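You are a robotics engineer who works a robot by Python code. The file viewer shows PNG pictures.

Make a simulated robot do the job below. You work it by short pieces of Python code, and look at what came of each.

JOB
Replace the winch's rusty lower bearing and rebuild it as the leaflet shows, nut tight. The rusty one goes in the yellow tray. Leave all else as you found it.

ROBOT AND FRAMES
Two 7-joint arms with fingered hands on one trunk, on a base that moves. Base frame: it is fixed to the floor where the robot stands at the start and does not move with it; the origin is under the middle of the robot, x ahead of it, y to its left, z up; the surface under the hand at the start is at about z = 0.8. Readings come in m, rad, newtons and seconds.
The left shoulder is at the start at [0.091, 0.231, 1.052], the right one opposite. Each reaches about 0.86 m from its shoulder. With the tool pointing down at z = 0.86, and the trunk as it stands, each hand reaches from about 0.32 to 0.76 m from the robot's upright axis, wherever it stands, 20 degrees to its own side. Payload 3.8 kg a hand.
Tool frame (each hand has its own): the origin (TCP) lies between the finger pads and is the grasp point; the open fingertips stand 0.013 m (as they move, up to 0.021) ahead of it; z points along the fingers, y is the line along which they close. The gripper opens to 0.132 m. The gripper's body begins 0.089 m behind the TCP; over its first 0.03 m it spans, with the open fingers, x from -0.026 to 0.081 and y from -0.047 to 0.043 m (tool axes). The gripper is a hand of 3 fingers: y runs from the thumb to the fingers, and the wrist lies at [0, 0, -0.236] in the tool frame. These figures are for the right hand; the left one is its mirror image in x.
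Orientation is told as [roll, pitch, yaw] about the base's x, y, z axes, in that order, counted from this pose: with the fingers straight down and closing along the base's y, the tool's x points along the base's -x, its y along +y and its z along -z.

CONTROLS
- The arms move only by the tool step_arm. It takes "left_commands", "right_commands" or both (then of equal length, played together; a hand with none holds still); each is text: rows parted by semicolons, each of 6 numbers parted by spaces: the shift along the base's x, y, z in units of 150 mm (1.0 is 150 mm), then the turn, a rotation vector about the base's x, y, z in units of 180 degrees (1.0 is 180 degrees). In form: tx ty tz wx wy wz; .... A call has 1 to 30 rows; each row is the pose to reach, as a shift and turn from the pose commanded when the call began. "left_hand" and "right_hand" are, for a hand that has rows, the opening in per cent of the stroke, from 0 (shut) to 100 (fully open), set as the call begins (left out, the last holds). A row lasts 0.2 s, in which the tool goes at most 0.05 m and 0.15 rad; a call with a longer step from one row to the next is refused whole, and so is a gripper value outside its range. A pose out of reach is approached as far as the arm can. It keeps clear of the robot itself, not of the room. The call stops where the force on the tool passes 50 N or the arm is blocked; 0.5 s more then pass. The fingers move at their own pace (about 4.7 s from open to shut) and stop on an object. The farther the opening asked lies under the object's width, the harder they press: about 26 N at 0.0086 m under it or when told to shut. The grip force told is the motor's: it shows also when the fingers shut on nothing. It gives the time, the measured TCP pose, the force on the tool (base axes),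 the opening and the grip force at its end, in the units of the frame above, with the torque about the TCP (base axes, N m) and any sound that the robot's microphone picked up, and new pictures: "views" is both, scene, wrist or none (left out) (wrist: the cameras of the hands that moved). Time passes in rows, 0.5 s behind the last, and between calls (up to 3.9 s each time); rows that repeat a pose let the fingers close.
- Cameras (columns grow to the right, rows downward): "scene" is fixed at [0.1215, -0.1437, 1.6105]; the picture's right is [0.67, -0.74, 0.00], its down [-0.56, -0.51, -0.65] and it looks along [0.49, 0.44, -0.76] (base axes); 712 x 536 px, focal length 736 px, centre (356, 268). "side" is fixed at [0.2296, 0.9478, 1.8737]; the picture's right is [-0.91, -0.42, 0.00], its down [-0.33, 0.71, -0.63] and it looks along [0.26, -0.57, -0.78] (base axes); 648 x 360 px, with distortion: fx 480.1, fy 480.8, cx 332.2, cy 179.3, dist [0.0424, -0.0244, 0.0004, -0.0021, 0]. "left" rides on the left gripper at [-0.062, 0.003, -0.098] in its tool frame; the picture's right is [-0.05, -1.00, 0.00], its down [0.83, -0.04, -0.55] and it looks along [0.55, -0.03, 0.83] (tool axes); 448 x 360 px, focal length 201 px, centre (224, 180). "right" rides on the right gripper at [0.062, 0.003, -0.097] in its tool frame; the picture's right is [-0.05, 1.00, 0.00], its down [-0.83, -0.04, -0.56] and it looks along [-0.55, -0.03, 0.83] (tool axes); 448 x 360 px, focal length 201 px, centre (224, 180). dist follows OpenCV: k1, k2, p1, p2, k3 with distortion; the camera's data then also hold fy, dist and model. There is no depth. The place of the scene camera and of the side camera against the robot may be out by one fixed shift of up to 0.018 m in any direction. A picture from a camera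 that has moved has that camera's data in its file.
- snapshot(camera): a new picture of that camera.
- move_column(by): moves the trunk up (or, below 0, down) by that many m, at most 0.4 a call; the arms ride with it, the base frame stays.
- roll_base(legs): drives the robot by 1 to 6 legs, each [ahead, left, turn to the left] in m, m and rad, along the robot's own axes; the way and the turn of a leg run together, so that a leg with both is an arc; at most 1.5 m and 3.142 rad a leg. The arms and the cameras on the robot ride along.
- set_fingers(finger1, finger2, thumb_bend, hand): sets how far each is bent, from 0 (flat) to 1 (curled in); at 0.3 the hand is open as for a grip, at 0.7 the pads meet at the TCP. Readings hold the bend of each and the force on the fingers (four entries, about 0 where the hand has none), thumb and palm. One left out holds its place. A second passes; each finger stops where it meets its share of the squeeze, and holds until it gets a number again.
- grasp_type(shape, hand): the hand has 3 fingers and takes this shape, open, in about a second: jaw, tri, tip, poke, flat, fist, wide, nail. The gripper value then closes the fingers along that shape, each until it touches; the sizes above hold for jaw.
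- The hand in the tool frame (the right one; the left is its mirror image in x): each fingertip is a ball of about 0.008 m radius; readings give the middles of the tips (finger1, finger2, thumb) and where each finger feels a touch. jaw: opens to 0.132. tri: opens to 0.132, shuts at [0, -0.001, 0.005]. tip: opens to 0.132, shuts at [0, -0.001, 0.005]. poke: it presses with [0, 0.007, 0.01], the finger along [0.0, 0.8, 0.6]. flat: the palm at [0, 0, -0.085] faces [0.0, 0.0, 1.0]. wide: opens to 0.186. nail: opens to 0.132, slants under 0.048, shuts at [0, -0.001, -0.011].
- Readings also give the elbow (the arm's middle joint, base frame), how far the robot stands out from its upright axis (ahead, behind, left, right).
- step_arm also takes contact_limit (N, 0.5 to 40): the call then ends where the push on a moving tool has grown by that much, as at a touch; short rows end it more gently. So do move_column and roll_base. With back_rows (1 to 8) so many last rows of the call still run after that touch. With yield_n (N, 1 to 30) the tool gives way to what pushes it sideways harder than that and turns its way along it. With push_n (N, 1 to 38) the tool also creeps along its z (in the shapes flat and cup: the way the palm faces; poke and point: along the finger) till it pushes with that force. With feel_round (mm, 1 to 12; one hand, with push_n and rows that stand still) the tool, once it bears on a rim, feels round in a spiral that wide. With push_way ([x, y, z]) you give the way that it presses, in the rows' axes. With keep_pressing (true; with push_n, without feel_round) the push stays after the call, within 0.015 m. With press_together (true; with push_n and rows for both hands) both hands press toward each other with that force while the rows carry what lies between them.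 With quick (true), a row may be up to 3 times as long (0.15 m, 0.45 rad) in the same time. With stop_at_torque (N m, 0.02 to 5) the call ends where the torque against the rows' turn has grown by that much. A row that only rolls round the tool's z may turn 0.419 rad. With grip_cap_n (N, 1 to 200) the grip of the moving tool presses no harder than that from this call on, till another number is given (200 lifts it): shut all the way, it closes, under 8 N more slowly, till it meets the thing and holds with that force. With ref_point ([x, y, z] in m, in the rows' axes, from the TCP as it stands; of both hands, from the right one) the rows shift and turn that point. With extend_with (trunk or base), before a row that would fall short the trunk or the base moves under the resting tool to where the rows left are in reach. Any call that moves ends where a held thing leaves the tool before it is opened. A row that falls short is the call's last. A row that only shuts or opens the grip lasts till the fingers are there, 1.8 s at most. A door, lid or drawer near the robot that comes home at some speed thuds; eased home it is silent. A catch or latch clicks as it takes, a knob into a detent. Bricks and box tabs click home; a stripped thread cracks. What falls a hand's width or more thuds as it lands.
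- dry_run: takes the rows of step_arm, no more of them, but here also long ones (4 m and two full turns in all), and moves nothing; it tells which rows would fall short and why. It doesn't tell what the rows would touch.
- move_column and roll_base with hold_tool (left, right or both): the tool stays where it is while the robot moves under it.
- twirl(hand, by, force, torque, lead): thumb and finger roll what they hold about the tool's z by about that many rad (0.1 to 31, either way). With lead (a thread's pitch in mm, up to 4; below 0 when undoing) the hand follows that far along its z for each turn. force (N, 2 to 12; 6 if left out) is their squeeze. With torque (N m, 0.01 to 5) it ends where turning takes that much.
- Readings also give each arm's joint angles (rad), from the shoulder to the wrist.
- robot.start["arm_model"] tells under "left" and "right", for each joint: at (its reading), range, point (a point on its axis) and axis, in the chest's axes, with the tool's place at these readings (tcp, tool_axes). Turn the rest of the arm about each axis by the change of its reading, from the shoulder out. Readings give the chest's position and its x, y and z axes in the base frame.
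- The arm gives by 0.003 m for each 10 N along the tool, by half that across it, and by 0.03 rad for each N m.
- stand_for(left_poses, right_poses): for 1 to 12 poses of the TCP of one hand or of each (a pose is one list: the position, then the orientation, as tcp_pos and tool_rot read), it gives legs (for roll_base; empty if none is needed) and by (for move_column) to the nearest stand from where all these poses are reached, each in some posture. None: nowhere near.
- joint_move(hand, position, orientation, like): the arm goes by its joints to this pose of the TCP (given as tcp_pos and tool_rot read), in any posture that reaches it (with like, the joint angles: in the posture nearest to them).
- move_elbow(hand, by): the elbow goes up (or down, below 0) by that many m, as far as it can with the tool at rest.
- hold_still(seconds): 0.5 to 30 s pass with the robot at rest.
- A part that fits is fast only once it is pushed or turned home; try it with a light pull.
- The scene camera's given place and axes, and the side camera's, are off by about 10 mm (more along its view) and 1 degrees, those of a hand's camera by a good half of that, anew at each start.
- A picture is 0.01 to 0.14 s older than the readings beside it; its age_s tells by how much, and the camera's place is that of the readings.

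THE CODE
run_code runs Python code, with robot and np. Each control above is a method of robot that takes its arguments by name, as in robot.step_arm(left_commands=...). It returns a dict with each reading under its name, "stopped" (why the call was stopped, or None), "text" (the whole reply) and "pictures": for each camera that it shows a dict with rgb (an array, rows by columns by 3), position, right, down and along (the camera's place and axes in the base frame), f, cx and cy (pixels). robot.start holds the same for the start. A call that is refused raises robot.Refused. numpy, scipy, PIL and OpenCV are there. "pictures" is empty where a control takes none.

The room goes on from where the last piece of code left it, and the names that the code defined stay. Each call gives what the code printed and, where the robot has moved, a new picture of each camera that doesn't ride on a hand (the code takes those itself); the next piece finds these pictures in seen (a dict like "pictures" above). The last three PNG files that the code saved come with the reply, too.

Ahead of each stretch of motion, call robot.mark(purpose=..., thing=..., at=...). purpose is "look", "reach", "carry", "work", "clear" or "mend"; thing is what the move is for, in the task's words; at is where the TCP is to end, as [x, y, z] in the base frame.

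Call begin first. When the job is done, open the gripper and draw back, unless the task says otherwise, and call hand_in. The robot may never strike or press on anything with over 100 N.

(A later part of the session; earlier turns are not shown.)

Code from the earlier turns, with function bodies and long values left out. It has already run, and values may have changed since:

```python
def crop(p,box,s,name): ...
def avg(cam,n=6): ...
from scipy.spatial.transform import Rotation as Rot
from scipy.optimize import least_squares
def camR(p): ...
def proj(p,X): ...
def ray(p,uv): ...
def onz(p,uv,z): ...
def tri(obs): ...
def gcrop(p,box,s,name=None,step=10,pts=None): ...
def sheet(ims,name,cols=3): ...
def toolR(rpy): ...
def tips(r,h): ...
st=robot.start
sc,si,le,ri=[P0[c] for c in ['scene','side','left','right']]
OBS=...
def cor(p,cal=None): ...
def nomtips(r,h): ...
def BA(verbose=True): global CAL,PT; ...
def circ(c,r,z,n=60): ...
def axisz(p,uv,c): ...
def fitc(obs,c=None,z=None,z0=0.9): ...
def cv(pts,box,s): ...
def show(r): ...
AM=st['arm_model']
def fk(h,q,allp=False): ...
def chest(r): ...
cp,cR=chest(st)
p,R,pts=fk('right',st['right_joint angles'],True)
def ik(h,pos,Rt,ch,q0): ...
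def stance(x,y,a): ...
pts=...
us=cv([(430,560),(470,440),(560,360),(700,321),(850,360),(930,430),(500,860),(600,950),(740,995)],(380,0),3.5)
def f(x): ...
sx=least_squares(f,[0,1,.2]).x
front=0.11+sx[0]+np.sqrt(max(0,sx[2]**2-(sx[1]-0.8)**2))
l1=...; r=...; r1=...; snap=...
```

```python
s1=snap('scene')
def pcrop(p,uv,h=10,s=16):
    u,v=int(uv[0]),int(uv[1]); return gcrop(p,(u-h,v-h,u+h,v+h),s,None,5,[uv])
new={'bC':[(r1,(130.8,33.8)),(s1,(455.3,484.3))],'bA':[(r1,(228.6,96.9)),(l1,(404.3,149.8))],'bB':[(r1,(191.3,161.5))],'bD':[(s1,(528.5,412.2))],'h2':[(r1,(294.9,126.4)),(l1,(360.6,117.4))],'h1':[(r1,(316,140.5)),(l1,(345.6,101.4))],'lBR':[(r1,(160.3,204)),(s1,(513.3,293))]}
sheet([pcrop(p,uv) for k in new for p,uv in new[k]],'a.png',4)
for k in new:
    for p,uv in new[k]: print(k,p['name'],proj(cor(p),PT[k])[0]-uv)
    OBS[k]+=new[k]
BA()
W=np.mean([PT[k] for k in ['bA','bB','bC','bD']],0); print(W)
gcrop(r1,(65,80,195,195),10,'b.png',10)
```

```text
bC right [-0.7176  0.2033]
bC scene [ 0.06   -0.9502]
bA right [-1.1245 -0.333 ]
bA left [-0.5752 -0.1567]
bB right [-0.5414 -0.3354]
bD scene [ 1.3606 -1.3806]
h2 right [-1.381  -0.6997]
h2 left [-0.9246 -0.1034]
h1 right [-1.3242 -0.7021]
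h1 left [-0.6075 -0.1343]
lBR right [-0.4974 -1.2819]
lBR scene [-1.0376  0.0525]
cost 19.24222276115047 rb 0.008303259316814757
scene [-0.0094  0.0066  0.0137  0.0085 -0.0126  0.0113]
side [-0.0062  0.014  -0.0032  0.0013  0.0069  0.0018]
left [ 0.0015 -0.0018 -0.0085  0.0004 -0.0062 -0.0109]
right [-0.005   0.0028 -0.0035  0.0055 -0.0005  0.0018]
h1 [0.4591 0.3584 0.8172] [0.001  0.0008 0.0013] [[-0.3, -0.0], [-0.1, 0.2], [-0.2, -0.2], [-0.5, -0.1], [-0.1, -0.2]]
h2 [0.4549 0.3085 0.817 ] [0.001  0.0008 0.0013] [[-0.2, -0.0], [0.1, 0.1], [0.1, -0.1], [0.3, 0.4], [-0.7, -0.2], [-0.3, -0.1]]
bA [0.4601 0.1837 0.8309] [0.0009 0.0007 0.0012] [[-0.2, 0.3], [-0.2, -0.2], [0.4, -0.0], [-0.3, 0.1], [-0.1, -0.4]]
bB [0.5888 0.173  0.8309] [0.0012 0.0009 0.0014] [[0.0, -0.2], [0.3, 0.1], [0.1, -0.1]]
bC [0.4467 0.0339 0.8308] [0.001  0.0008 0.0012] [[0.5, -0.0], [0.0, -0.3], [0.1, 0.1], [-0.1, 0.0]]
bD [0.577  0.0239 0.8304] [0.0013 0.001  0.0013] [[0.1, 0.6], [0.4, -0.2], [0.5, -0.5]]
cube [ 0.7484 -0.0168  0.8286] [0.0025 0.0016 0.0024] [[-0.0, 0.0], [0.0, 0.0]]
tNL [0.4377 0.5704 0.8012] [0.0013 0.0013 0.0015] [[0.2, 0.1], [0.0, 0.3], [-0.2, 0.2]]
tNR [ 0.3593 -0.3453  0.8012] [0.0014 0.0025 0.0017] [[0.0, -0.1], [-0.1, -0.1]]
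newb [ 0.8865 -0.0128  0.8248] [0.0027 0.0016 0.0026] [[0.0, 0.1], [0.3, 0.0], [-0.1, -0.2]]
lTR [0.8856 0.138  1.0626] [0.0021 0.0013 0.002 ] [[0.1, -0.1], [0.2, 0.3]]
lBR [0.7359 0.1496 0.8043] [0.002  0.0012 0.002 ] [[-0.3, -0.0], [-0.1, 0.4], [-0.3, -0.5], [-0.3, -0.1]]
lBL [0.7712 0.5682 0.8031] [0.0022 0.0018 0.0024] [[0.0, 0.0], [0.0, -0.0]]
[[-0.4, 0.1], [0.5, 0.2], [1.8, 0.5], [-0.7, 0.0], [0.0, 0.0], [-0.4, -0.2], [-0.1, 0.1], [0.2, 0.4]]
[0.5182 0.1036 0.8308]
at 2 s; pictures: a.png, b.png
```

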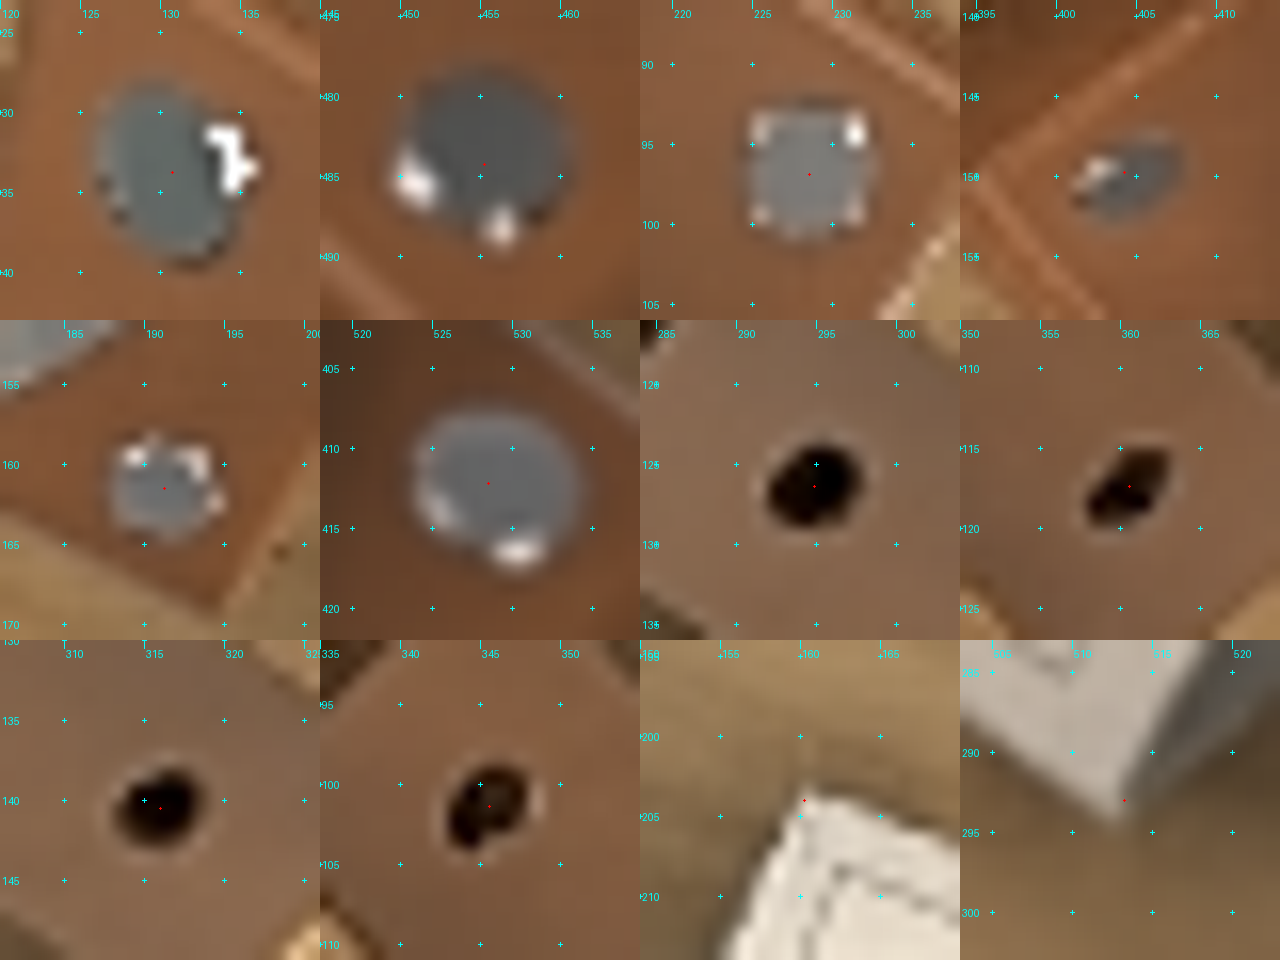

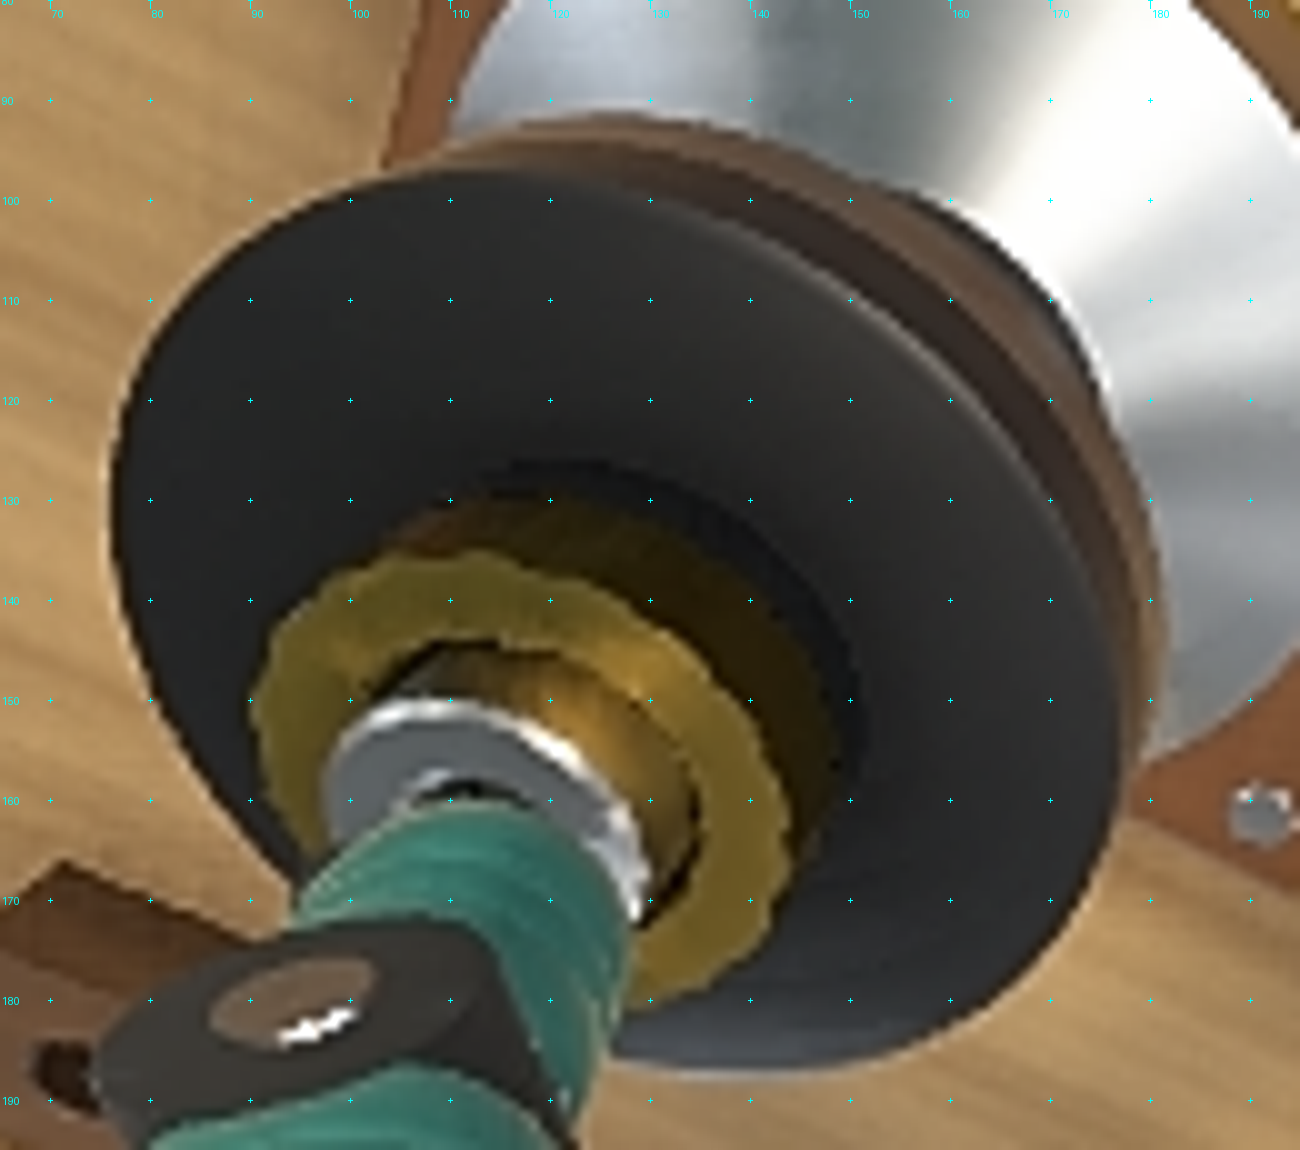

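```python
L={'r':r}
CMD={'p':np.array(r['right_tcp_pos']),'yaw':r['right_tool_rot'][2]}
def unw(a,ref): return ref+(a-ref+np.pi)%(2*np.pi)-np.pi
def rowstr(poses):
    out=[]
    for p in poses:
        d=(np.array(p[:3])-CMD['p'])/0.15
        out.append('%.5f %.5f %.5f 0 0 %.5f'%(d[0],d[1],d[2],(p[3]-CMD['yaw'])/np.pi))
    return '; '.join(out)
def here(): return np.array([*CMD['p'],CMD['yaw']])
def brief(r):
    print('t',r['time'],'stop:',r['stopped'],'| tcp',r['right_tcp_pos'],r['right_tool_rot'],'cmd',here(),'\n   F',r['right_contact_force'],'M',r['right_moment'],'w',r['right_width'],'g',r['right_grip_force'],'ff',r['right_finger forces'],'\n   tips',r['right_fingertips'],'q',r['right_joint angles'])
    known=('left_','right_tcp','right_tool','right_contact_force:','right_moment:','right_width','right_grip','right_shape','right_bend','right_finger forces','right_fingertips','right_joint','right_elbow','trunk','robot x','stands','chest','time')
    for l in r['text'].split('\n'):
        if not l.startswith(known): print('   >',l)
def sync(r):
    CMD['p']=np.array(r['right_tcp_pos']); CMD['yaw']=unw(r['right_tool_rot'][2],0.3-r['right_joint angles'][6])
def play(poses,w=None,quiet=False,**kw):
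    if w is not None: kw['right_hand']=float(np.clip(w/0.132*100,0,100))
    r=robot.step_arm(right_commands=rowstr(poses),**kw); L['r']=r
    CMD['p']=np.array(poses[-1][:3],float); CMD['yaw']=float(poses[-1][3])
    if r['stopped'] or 'push_n' in kw or 'yield_n' in kw: sync(r)
    if not quiet: brief(r)
    return r
def path(wps,v=0.04,wv=0.14,rad=0.03,start=None,ease=True):
    pts=[here() if start is None else np.array(start,float)]+[np.array(w,float) for w in wps]
    dense=[pts[0]]
    for i in range(1,len(pts)-1):
        a,b,c=pts[i-1:i+2]; la=np.linalg.norm((b-a)[:3])+1e-9; lc=np.linalg.norm((c-b)[:3])+1e-9
        p0=b+(a-b)*min(.5,rad/la); p1=b+(c-b)*min(.5,rad/lc)
        for t in np.linspace(0,1,9): dense.append((1-t)**2*p0+2*t*(1-t)*b+t*t*p1)
    dense.append(pts[-1]); D=np.array(dense); d=np.diff(D,axis=0)
    s=np.concatenate([[0],np.cumsum(np.maximum(np.linalg.norm(d[:,:3],axis=1)/v,np.abs(d[:,3])/wv)+1e-9)])
    n=int(np.ceil(s[-1]+(1 if ease and s[-1]>1 else 0))); wts=np.ones(n)
    if ease and n>2: wts[0]=wts[-1]=.5
    u=np.cumsum(wts)/wts.sum()*s[-1]
    return [np.array([np.interp(x,s,D[:,k]) for k in range(4)]) for x in u]
def dry(wps): print(robot.dry_run(right_commands=rowstr(wps))['text'])
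X,Y=W[:2]
dry([(X,Y,1.05,0.3),(X,Y,0.96,0.3),(X,Y,1.15,0.3),(.62,-.13,1.15,0.3),(.62,-.13,.92,0.3)])
dry([(X,Y,1.05,0.3),(.75,-.03,1.0,0.),(.887,-.013,0.9,0),(.887,-.013,0.82,0)])
dry([(X,Y,1.05,-1),(X,Y,1.04,-2.5),(X,Y,1.0,-2.5),(X,Y,1.0,0),(X,Y,1.0,3.0)])
robot.mark(purpose='reach',thing='winch nut',at=[X,Y,1.005])
ps=path([(X,Y,1.05,-0.9),(X,Y,1.036,-2.45)],wv=.145,rad=0.001); print(len(ps))
play(ps,w=0.064)
r2=snap('right'); gcrop(r2,(0,0,448,360),3,'a.png',20)
```

```text
right hand would fall short: row 4, 5 (row 4: joint 1, 6 at its end (1 is at the shoulder); short by 0.17 m and 0.0 rad; another posture of the arm reaches the last pose; with extend_with the robot looks for a place from which the rows are in reach)
right fingertips at the last pose, as now bent (base frame): [[0.587, -0.063, 0.915], [0.609, -0.056, 0.915], [0.642, -0.202, 0.916]]
every row is in reach
right fingertips at the last pose, as now bent (base frame): [[0.875, 0.061, 0.815], [0.899, 0.061, 0.815], [0.887, -0.088, 0.816]]
every row is in reach
right fingertips at the last pose, as now bent (base frame): [[0.52, 0.029, 0.995], [0.496, 0.032, 0.995], [0.529, 0.178, 0.996]]
22
t 6.7 stop: None | tcp [0.5188, 0.1026, 1.0357] [0.001, 0.0, -2.454] cmd [ 0.5182  0.1036  1.036  -2.45  ] 
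   F [-0.9, 0.1, -0.5] M [-0.01, -0.03, 0.03] w 0.0634 g 0.1 ff [0.0, 0.0, 0.0, 0.0, 0.0, 0.1] 
   tips [[0.0114, 0.0406, 0.0043], [-0.0114, 0.0399, 0.005], [0.0001, -0.0401, 0.0034]] q [2.735, 1.333, -1.531, 2.051, 2.246, -1.674, 2.697]
   > right joints allow a turn about the tool's z of: [0.349, -5.934]
at 7 s; pictures: scene, side, a.png
```

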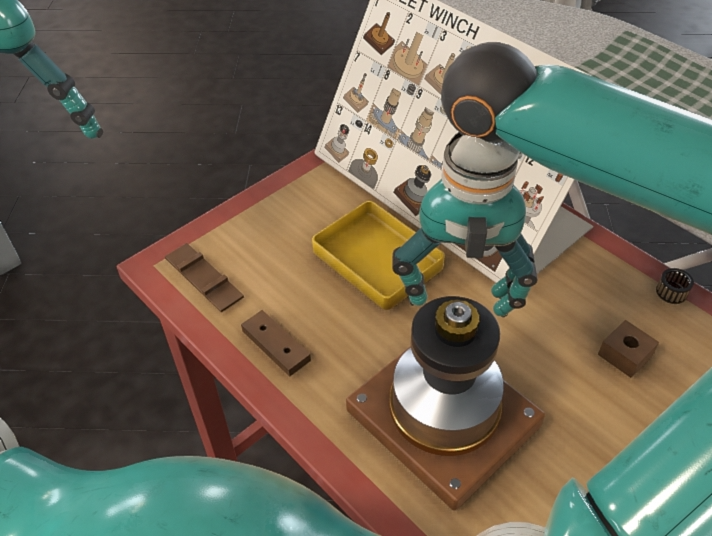

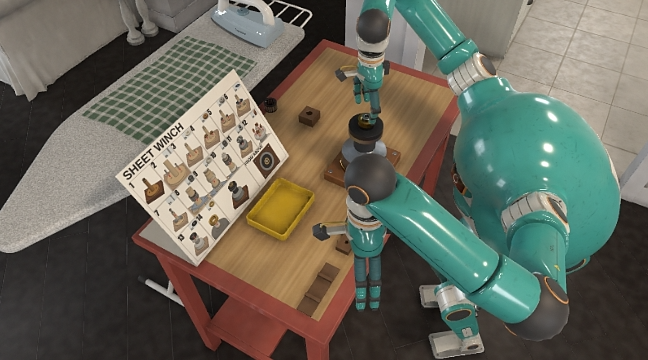

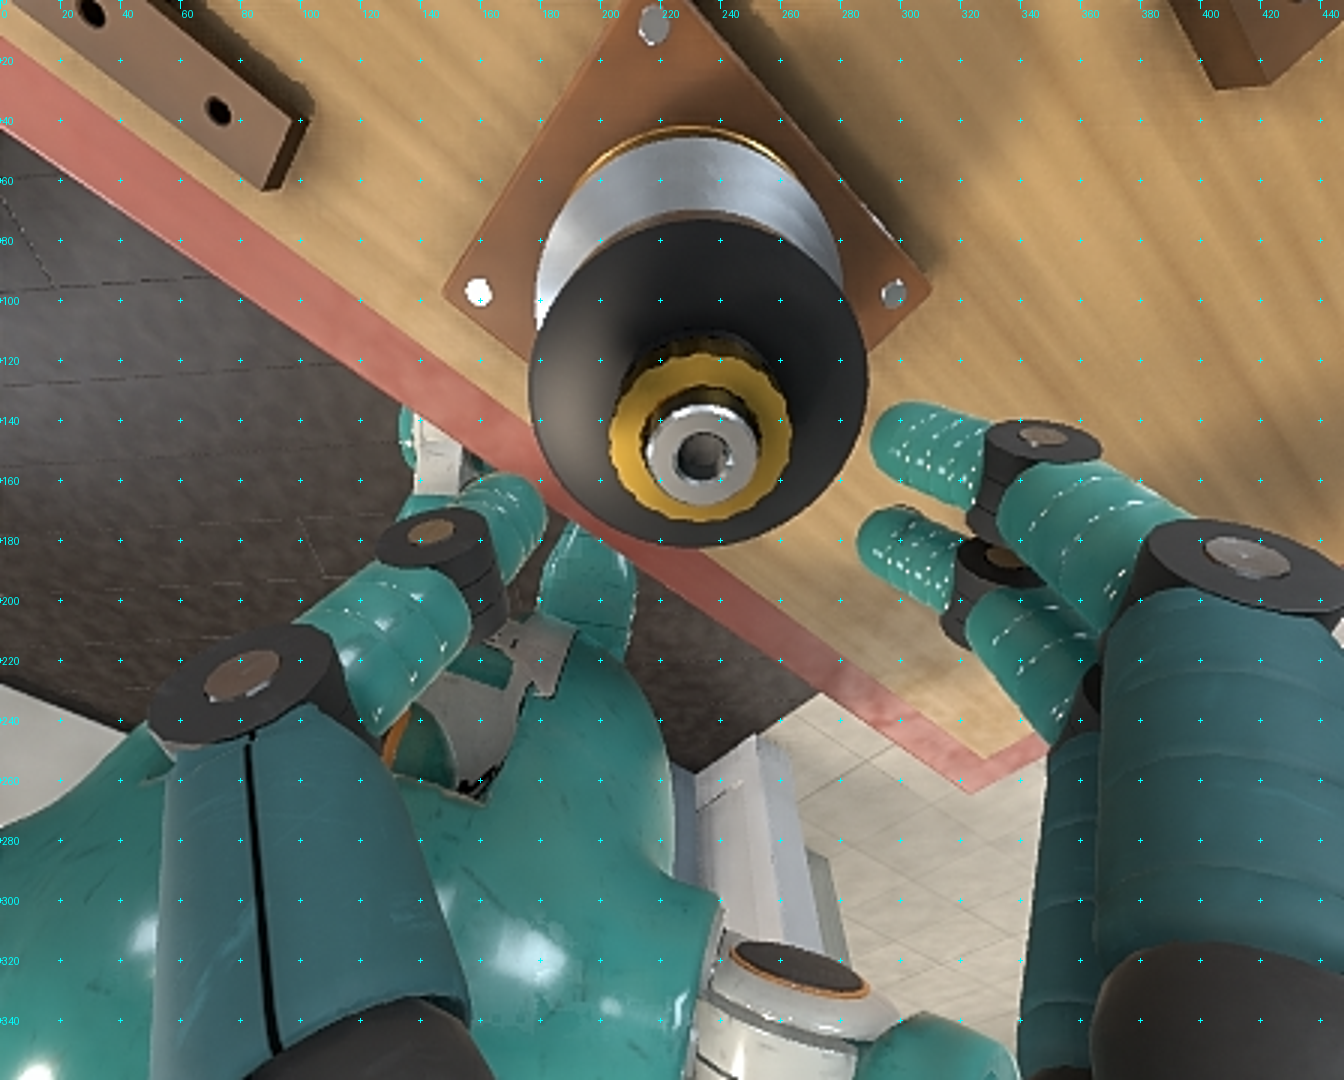

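```python
new={'bB':[(r2,(218,8.2))],'bA':[(r2,(159.6,97.4))],'bD':[(r2,(298,98))],'h1':[(r2,(30.7,4.2))],'h2':[(r2,(72.8,37))],'tNR':[(r2,(327.8,253))],'top':[(r2,(234,151.6)),(sc,(458.4,311.9))]}
sheet([pcrop(p,uv) for k in new for p,uv in new[k]],'a.png',4)
for k in new:
    if k in PT:
        for p,uv in new[k]: print(k,p['name'],proj(cor(p),PT[k])[0]-uv)
    OBS[k]=OBS.get(k,[])+new[k]
s2=snap('scene'); OBS['cube'].append((s2,(631,342)))
BA()
W=np.mean([PT[k] for k in ['bA','bB','bC','bD']],0); print(W)
T=PT['top']
gcrop(r2,(170,65,300,190),10,'b.png',10,np.vstack([proj(cor(r2),circ(T,.0132,T[2])),proj(cor(r2),circ(T,.022,T[2]-.009)),proj(cor(r2),circ(T,.044,T[2]-.033))]))
gcrop(s2,(580,255,712,390),8,'c.png',10,[(631,342)])
```

```text
bB right [-2.8714  3.1697]
bA right [-1.507   1.1924]
bD right [-3.167   1.0022]
h1 right [-0.2346  3.1203]
h2 right [-0.2651  3.1797]
tNR right [-1.5532  0.8141]
cost 28.163300801187994 rb 0.008419235689274612
scene [-0.0109  0.0084  0.0118  0.0115 -0.0096  0.0094]
side [-0.0033  0.0164 -0.0057  0.0037  0.0035  0.0047]
left [ 0.0014 -0.0012 -0.0088  0.0062 -0.0054 -0.0102]
right [-0.0057  0.0021 -0.0031  0.0001 -0.0016  0.001 ]
h1 [0.4609 0.3585 0.8165] [0.0005 0.0006 0.0011] [[-0.4, -0.1], [-0.2, 0.2], [-0.2, -0.2], [-0.5, -0.1], [-0.1, -0.2], [0.2, 0.0]]
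h2 [0.4568 0.3087 0.8162] [0.0005 0.0005 0.0011] [[-0.3, -0.2], [-0.1, -0.0], [0.0, -0.1], [0.7, 0.7], [-0.6, -0.0], [-0.3, -0.2], [0.5, 0.4]]
bA [0.4617 0.1831 0.8304] [0.0004 0.0004 0.0011] [[-0.2, 0.3], [-0.2, -0.1], [0.5, -0.0], [-0.4, -0.0], [0.1, -0.1], [-0.1, -0.4]]
bB [0.5912 0.1723 0.8303] [0.0005 0.0005 0.0013] [[0.0, -0.4], [0.2, 0.1], [-0.2, -0.1], [-0.3, 0.1]]
bC [0.4484 0.0332 0.8301] [0.0004 0.0004 0.0011] [[0.3, -0.1], [0.1, -0.2], [-0.2, 0.0], [-0.2, -0.1]]
bD [0.579  0.0225 0.8302] [0.0005 0.0005 0.0012] [[0.2, 0.6], [0.2, -0.2], [0.8, -0.2], [-0.5, -0.4]]
cube [ 0.7505 -0.0175  0.8296] [0.0018 0.0008 0.0023] [[0.1, 0.0], [0.1, 0.1], [0.1, 0.0]]
tNL [0.4396 0.5707 0.8005] [0.0009 0.0012 0.0013] [[0.2, 0.1], [-0.1, 0.3], [-0.2, 0.1]]
tNR [ 0.3611 -0.3474  0.8005] [0.0008 0.0014 0.0014] [[-0.1, 0.1], [-0.1, -0.3], [-0.3, -0.2]]
newb [ 0.8894 -0.0141  0.8262] [0.0023 0.0011 0.0024] [[-0.0, 0.1], [0.2, -0.0], [-0.1, -0.2]]
lTR [0.8874 0.1373 1.0646] [0.002  0.0011 0.0017] [[0.1, -0.1], [0.1, 0.3]]
lBR [0.7387 0.149  0.8047] [0.0015 0.0008 0.002 ] [[-0.4, 0.1], [-0.1, 0.4], [-0.4, -0.5], [-0.4, -0.0]]
lBL [0.7741 0.5685 0.8037] [0.0017 0.0016 0.0023] [[-0.0, -0.0], [-0.0, 0.0]]
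top [0.5207 0.1023 1.0094] [0.0005 0.0005 0.0009] [[-0.3, -0.0], [0.5, 0.0]]
[[-0.6, 0.6], [0.4, 0.5], [1.4, 0.8], [-1.7, -0.5], [0.2, 0.0], [-0.2, -0.2], [-0.0, 0.2], [0.2, 0.5]]
[0.5201 0.1028 0.8303]
at 7 s; pictures: a.png, b.png, c.png
```

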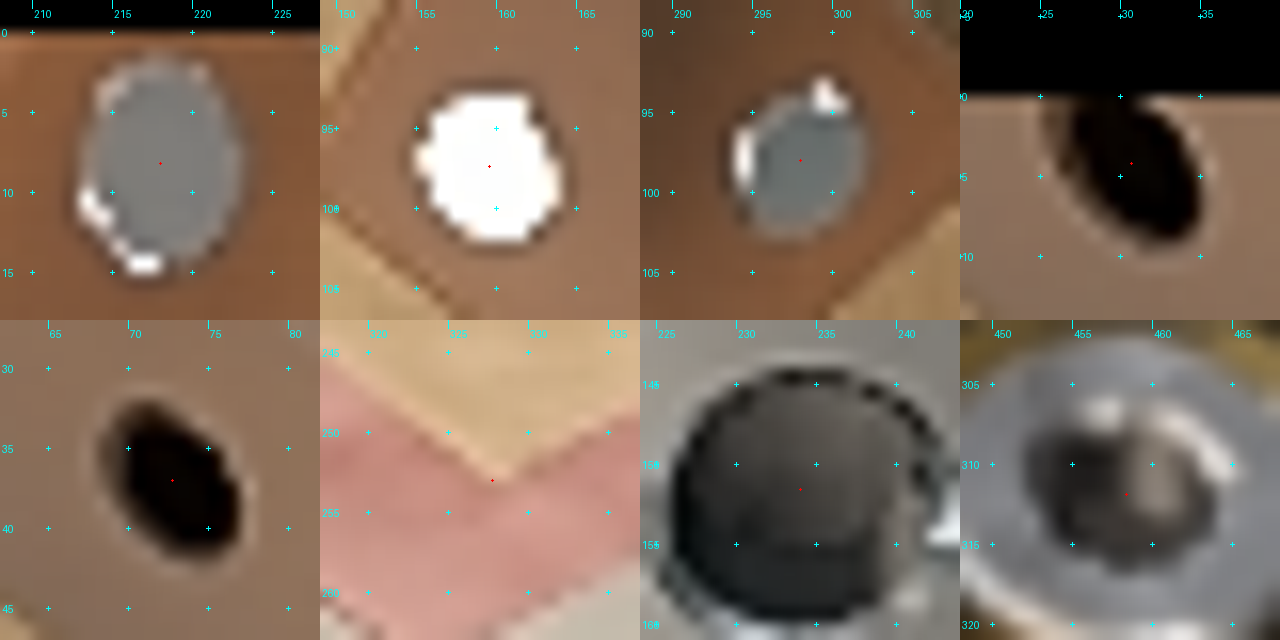

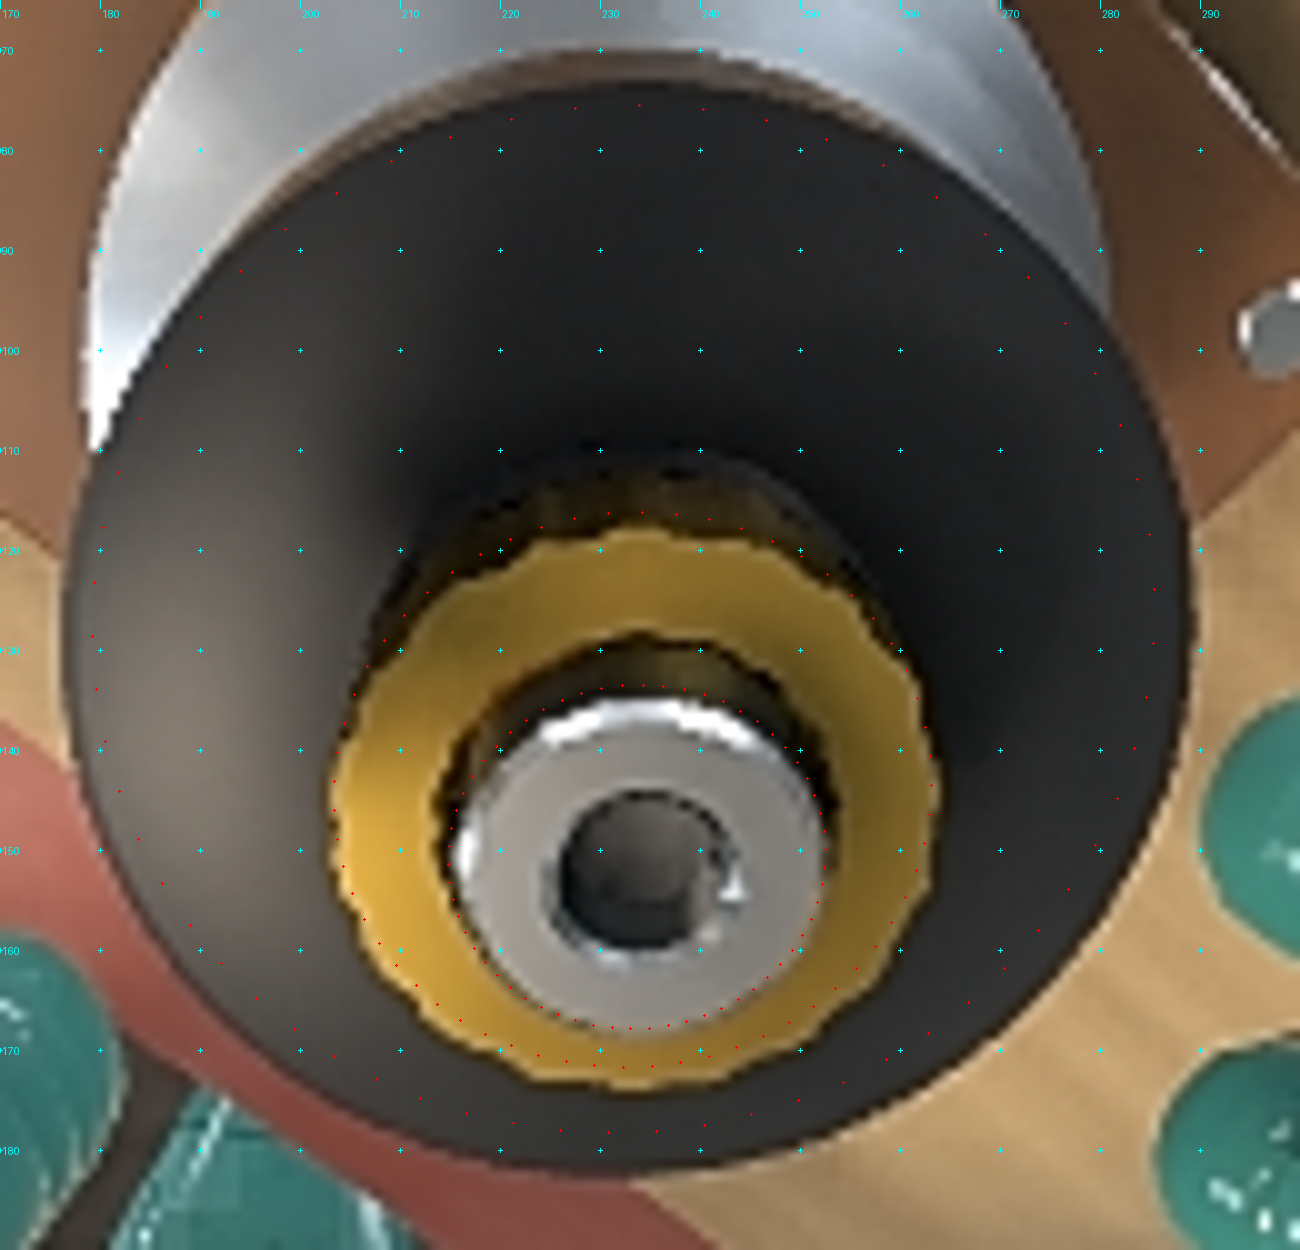

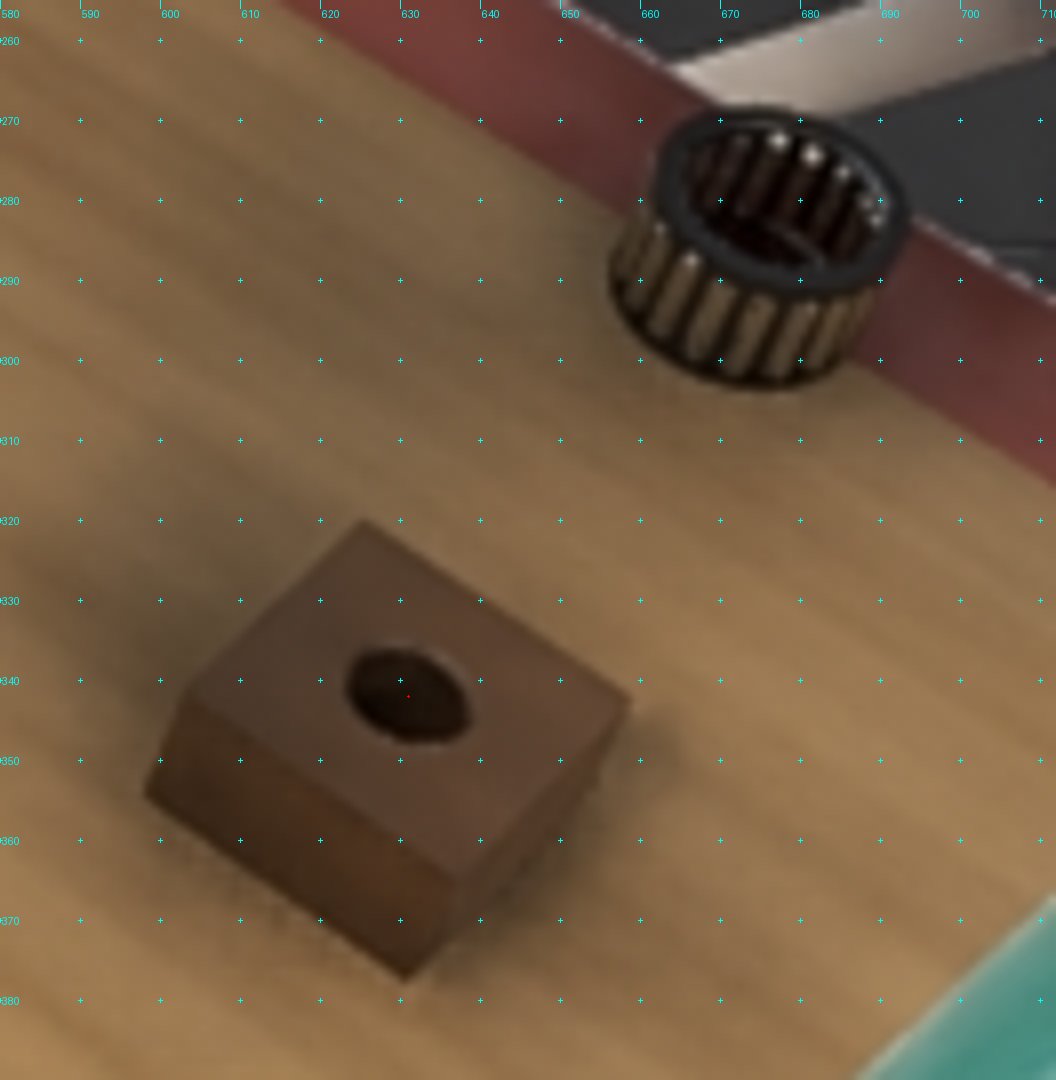

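```python
def blend(g=0.5):
    r=L['r']; CMD['p']=CMD['p']+g*(np.array(r['right_tcp_pos'])-CMD['p']); CMD['yaw']+=g*(unw(r['right_tool_rot'][2],CMD['yaw'])-CMD['yaw'])
blend(.6)
X,Y=0.5203,0.1025
play(path([(X,Y,1.001,-2.6)],v=.02),w=0.056); blend(.4)
play([(X,Y,1.001,-2.6)]*5,w=0.0)
r3=snap('right'); gcrop(r3,(120,80,360,260),5,'a.png',20)
```

```text
t 7.8 stop: None | tcp [0.5182, 0.1027, 1.0009] [0.0, 0.0, -2.599] cmd [ 0.5203  0.1025  1.001  -2.6   ] 
   F [0.4, 0.2, 0.3] M [-0.03, 0.02, 0.0] w 0.0549 g 0.0 ff [0.1, 0.1, 0.0, 0.1, 0.0, 0.0] 
   tips [[0.0125, 0.036, 0.006], [-0.0115, 0.0354, 0.0057], [0.0003, -0.0371, 0.004]] q [2.693, 1.347, -1.567, 2.131, 2.192, -1.593, 2.861]
   > right joints allow a turn about the tool's z of: [0.175, -6.109]
t 9.7 stop: None | tcp [0.5202, 0.1026, 1.0004] [0.002, 0.0, -2.598] cmd [ 0.5203  0.1025  1.001  -2.6   ] 
   F [0.1, 0.5, 0.6] M [-0.04, -0.03, -0.04] w 0.0352 g 25.6 ff [12.2, 12.4, 0.0, 0.0, 24.9, 0.1] 
   tips [[0.0121, 0.0249, 0.0046], [-0.0121, 0.0241, 0.0048], [0.0, -0.0269, 0.0032]] q [2.691, 1.347, -1.569, 2.128, 2.19, -1.593, 2.857]
   > right_mean force: [-0.41, 0.64, -0.1]
   > right_touch: [[0.01, 0.0187, 0.0049], [-0.0092, 0.0201, 0.0051], [-0.0005, -0.0223, 0.0035]]
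   > right joints allow a turn about the tool's z of: [0.175, -6.109]
at 10 s; pictures: scene, side, a.png
```

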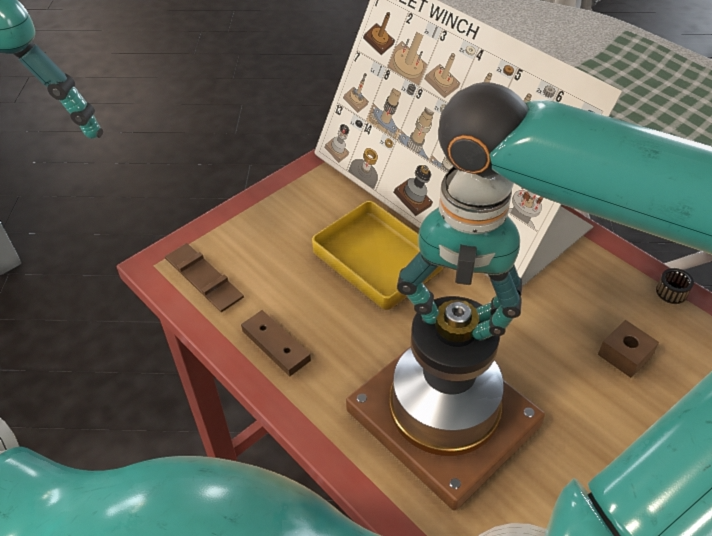

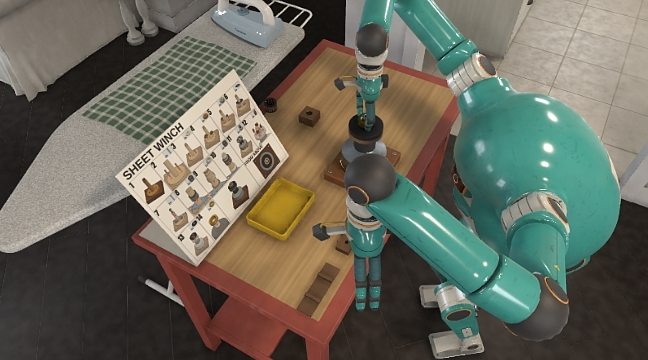

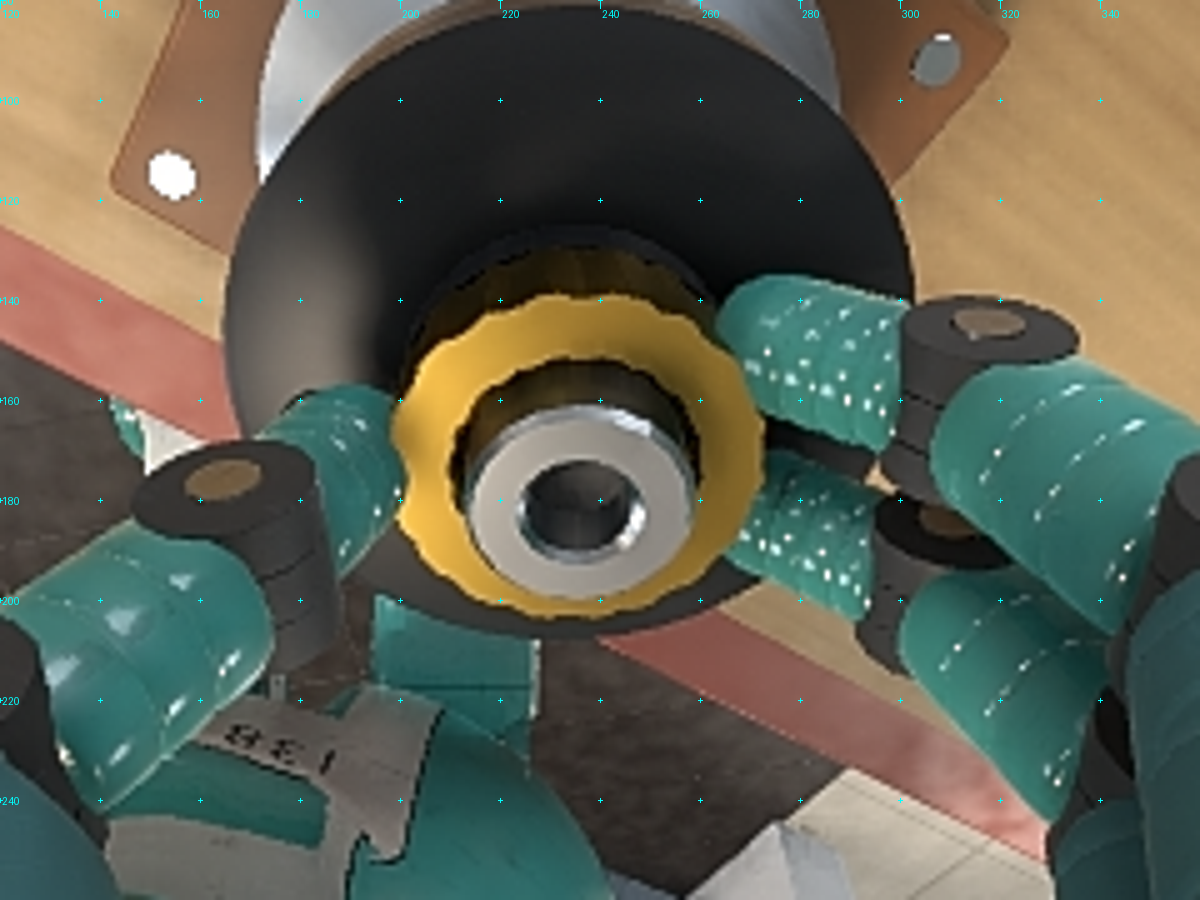

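```python
robot.mark(purpose='work',thing='winch nut',at=[X,Y,1.003])
play([(X,Y,1.001+a*0.0003,-2.6+a) for a in [0.1,0.25,0.45,0.7]],stop_at_torque=1.5)
r4=snap('right'); gcrop(r4,(120,80,360,260),5,'a.png',20)
```

```text
t 10.9 stop: None | tcp [0.5202, 0.1031, 1.0005] [-0.001, -0.001, -1.899] cmd [ 0.5203  0.1025  1.0012 -1.9   ] 
   F [-2.4, -2.8, 0.4] M [-0.03, -0.03, -0.03] w 0.035 g 25.9 ff [11.8, 12.7, 0.1, 0.0, 25.9, 0.0] 
   tips [[0.0121, 0.0249, 0.0046], [-0.0121, 0.0241, 0.0048], [0.0004, -0.028, 0.0039]] q [2.609, 1.342, -1.466, 2.124, 2.175, -1.635, 2.185]
   > right_touch: [[0.0106, 0.0193, 0.0047], [-0.0091, 0.0197, 0.0051], [-0.0009, -0.0213, 0.0037]]
   > right joints allow a turn about the tool's z of: [0.873, -5.411]
at 11 s; pictures: scene, side, a.png
```

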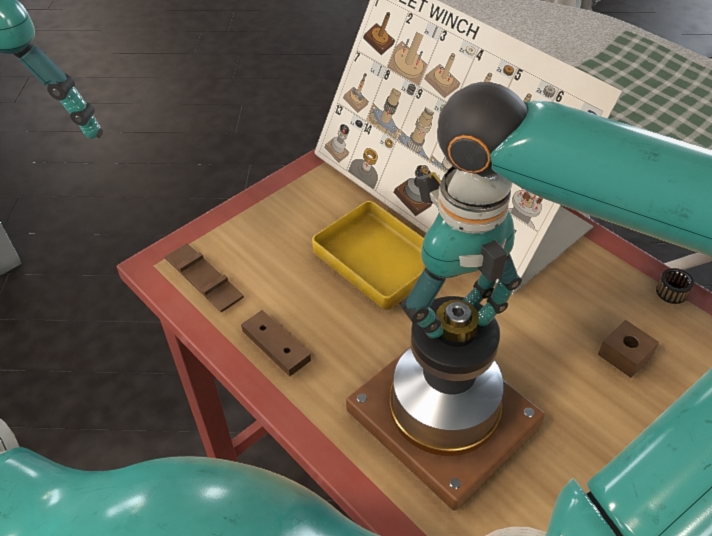

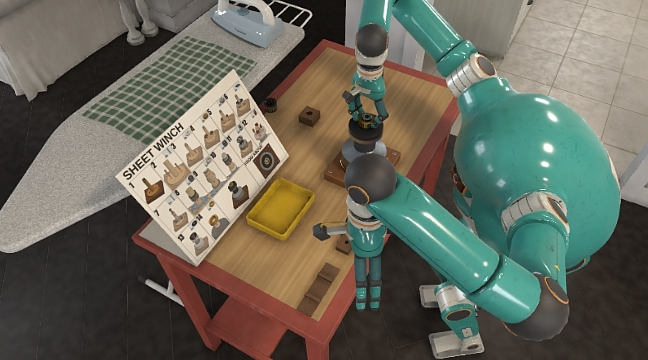

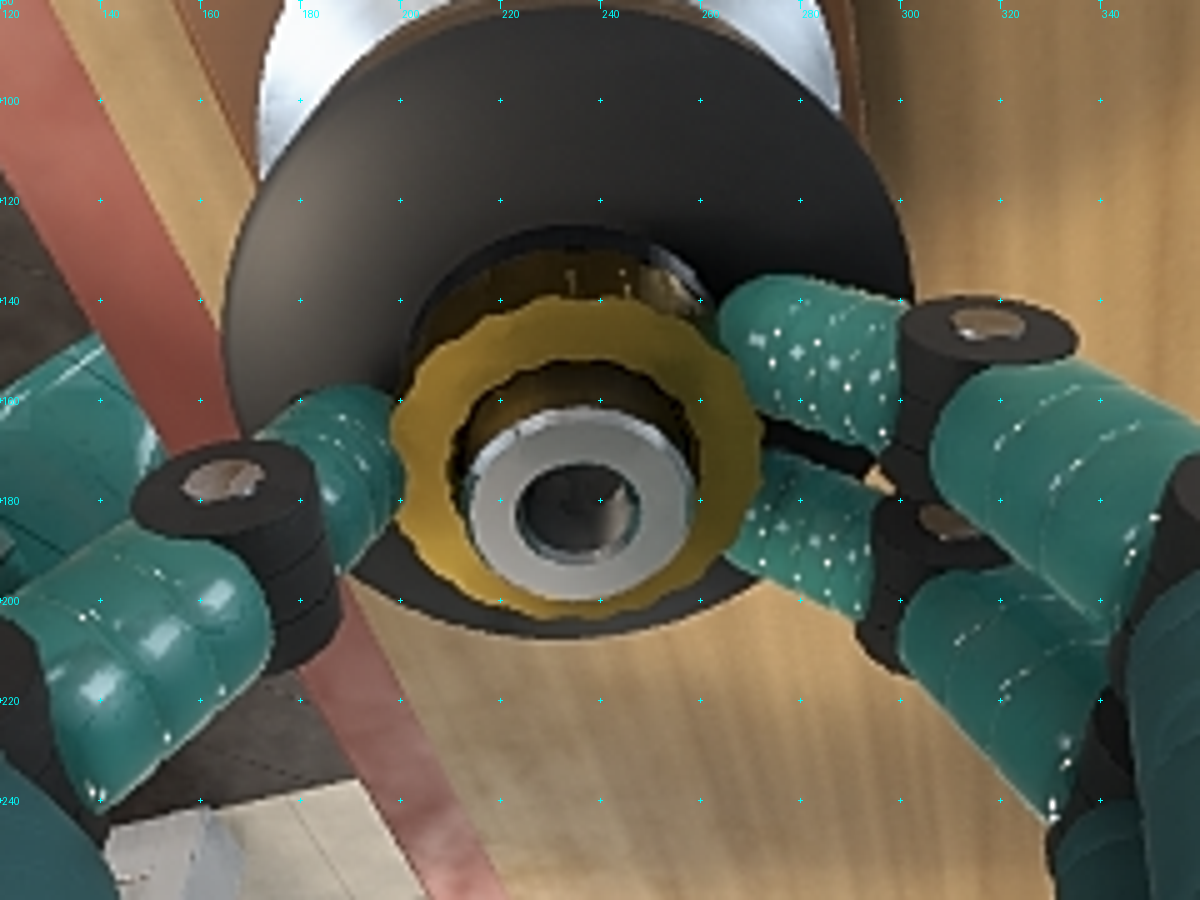

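```python
CMD['p']+=[0.0002,0.0004,0]
play(path([(X,Y,1.0032,3.05)],wv=.38),stop_at_torque=1.0)
r5=snap('right'); gcrop(r5,(120,80,360,260),5,'a.png',20)
```

```text
t 14.2 stop: None | tcp [0.5203, 0.1029, 1.0019] [0.005, -0.004, 3.055] cmd [0.5203 0.1025 1.0032 3.05  ] 
   F [-3.6, -1.6, -1.4] M [-0.01, 0.0, -0.07] w 0.0352 g 26.2 ff [12.6, 14.5, 0.1, 0.1, 24.4, 0.1] 
   tips [[0.0121, 0.0249, 0.0046], [-0.0121, 0.0241, 0.0048], [-0.0004, -0.0266, 0.004]] q [2.217, 1.251, -0.96, 2.11, 2.098, -1.868, -2.625]
   > right_touch: [[0.0091, 0.0191, 0.0048], [-0.0093, 0.0198, 0.0057], [-0.0006, -0.0202, 0.0038]]
   > right joints allow a turn about the tool's z of: [5.76, -0.349]
at 14 s; pictures: scene, side, a.png
```

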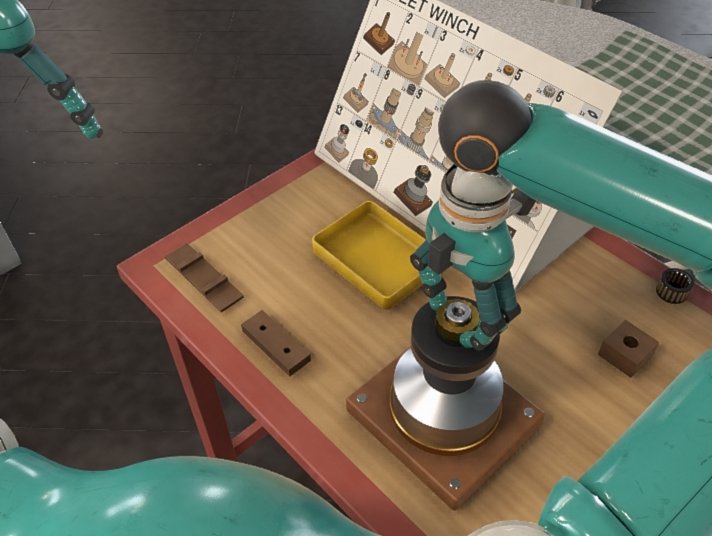

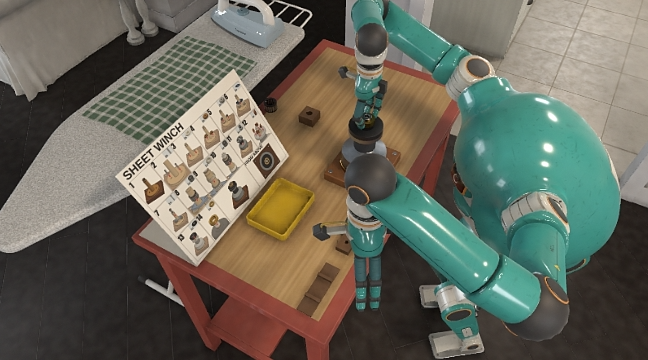

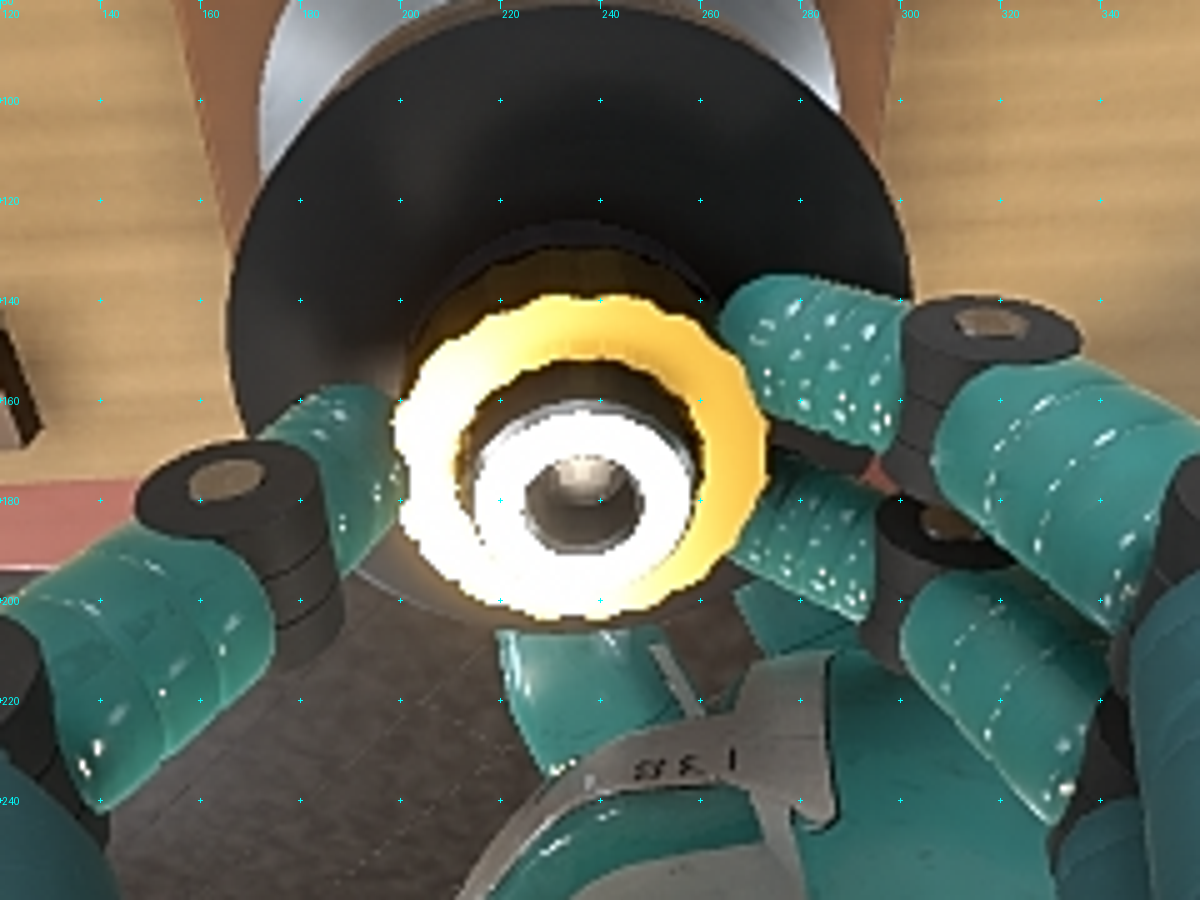

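```python
turned=5.65
r=play([(X,Y,1.0044,3.05)]*2)
def stroke(z,dz):
    y=CMD['yaw']
    play([(X,Y,z,y)],w=0.052,quiet=True); blend(.5); print('opened',L['r']['right_width'],L['r']['right_tcp_pos'],L['r']['time'])
    assert L['r']['right_width']>0.046
    play(path([(X,Y,z,-2.6)],wv=.4),quiet=True); blend(.5); print(L['r']['right_tcp_pos'])
    play([(X,Y,z,-2.6)],w=0)
    assert L['r']['right_grip_force']>15
    ps=path([(X,Y,z+dz,3.05)],wv=.38)
    return play(ps+[ps[-1]],stop_at_torque=1.0)
if r['right_mean force'][2]<-2.5:
    r=stroke(1.0028,0.0018+0.0012); turned+=5.65
r5=snap('right'); gcrop(r5,(120,80,360,260),5,'a.png',20)
```

```text
t 14.6 stop: None | tcp [0.5201, 0.1029, 1.002] [0.003, 0.001, 3.055] cmd [0.5203 0.1025 1.0044 3.05  ] 
   F [-0.2, -0.8, -3.9] M [-0.06, -0.02, 0.0] w 0.0352 g 26.2 ff [13.1, 13.8, 0.0, 0.1, 24.3, 0.0] 
   tips [[0.0121, 0.0249, 0.0046], [-0.0121, 0.0241, 0.0048], [-0.0004, -0.0266, 0.004]] q [2.218, 1.251, -0.958, 2.115, 2.094, -1.866, -2.621]
   > right_touch: [[0.0101, 0.0188, 0.0054], [-0.0092, 0.0201, 0.0047], [0.0001, -0.0215, 0.0039]]
   > right joints allow a turn about the tool's z of: [5.76, -0.349]
Traceback (most recent call last):
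  File "code17", line 13, in <module>
    if r['right_mean force'][2]<-2.5:
       ~^^^^^^^^^^^^^^^^^^^^
KeyError: 'right_mean force'
at 15 s; pictures: scene, side
```

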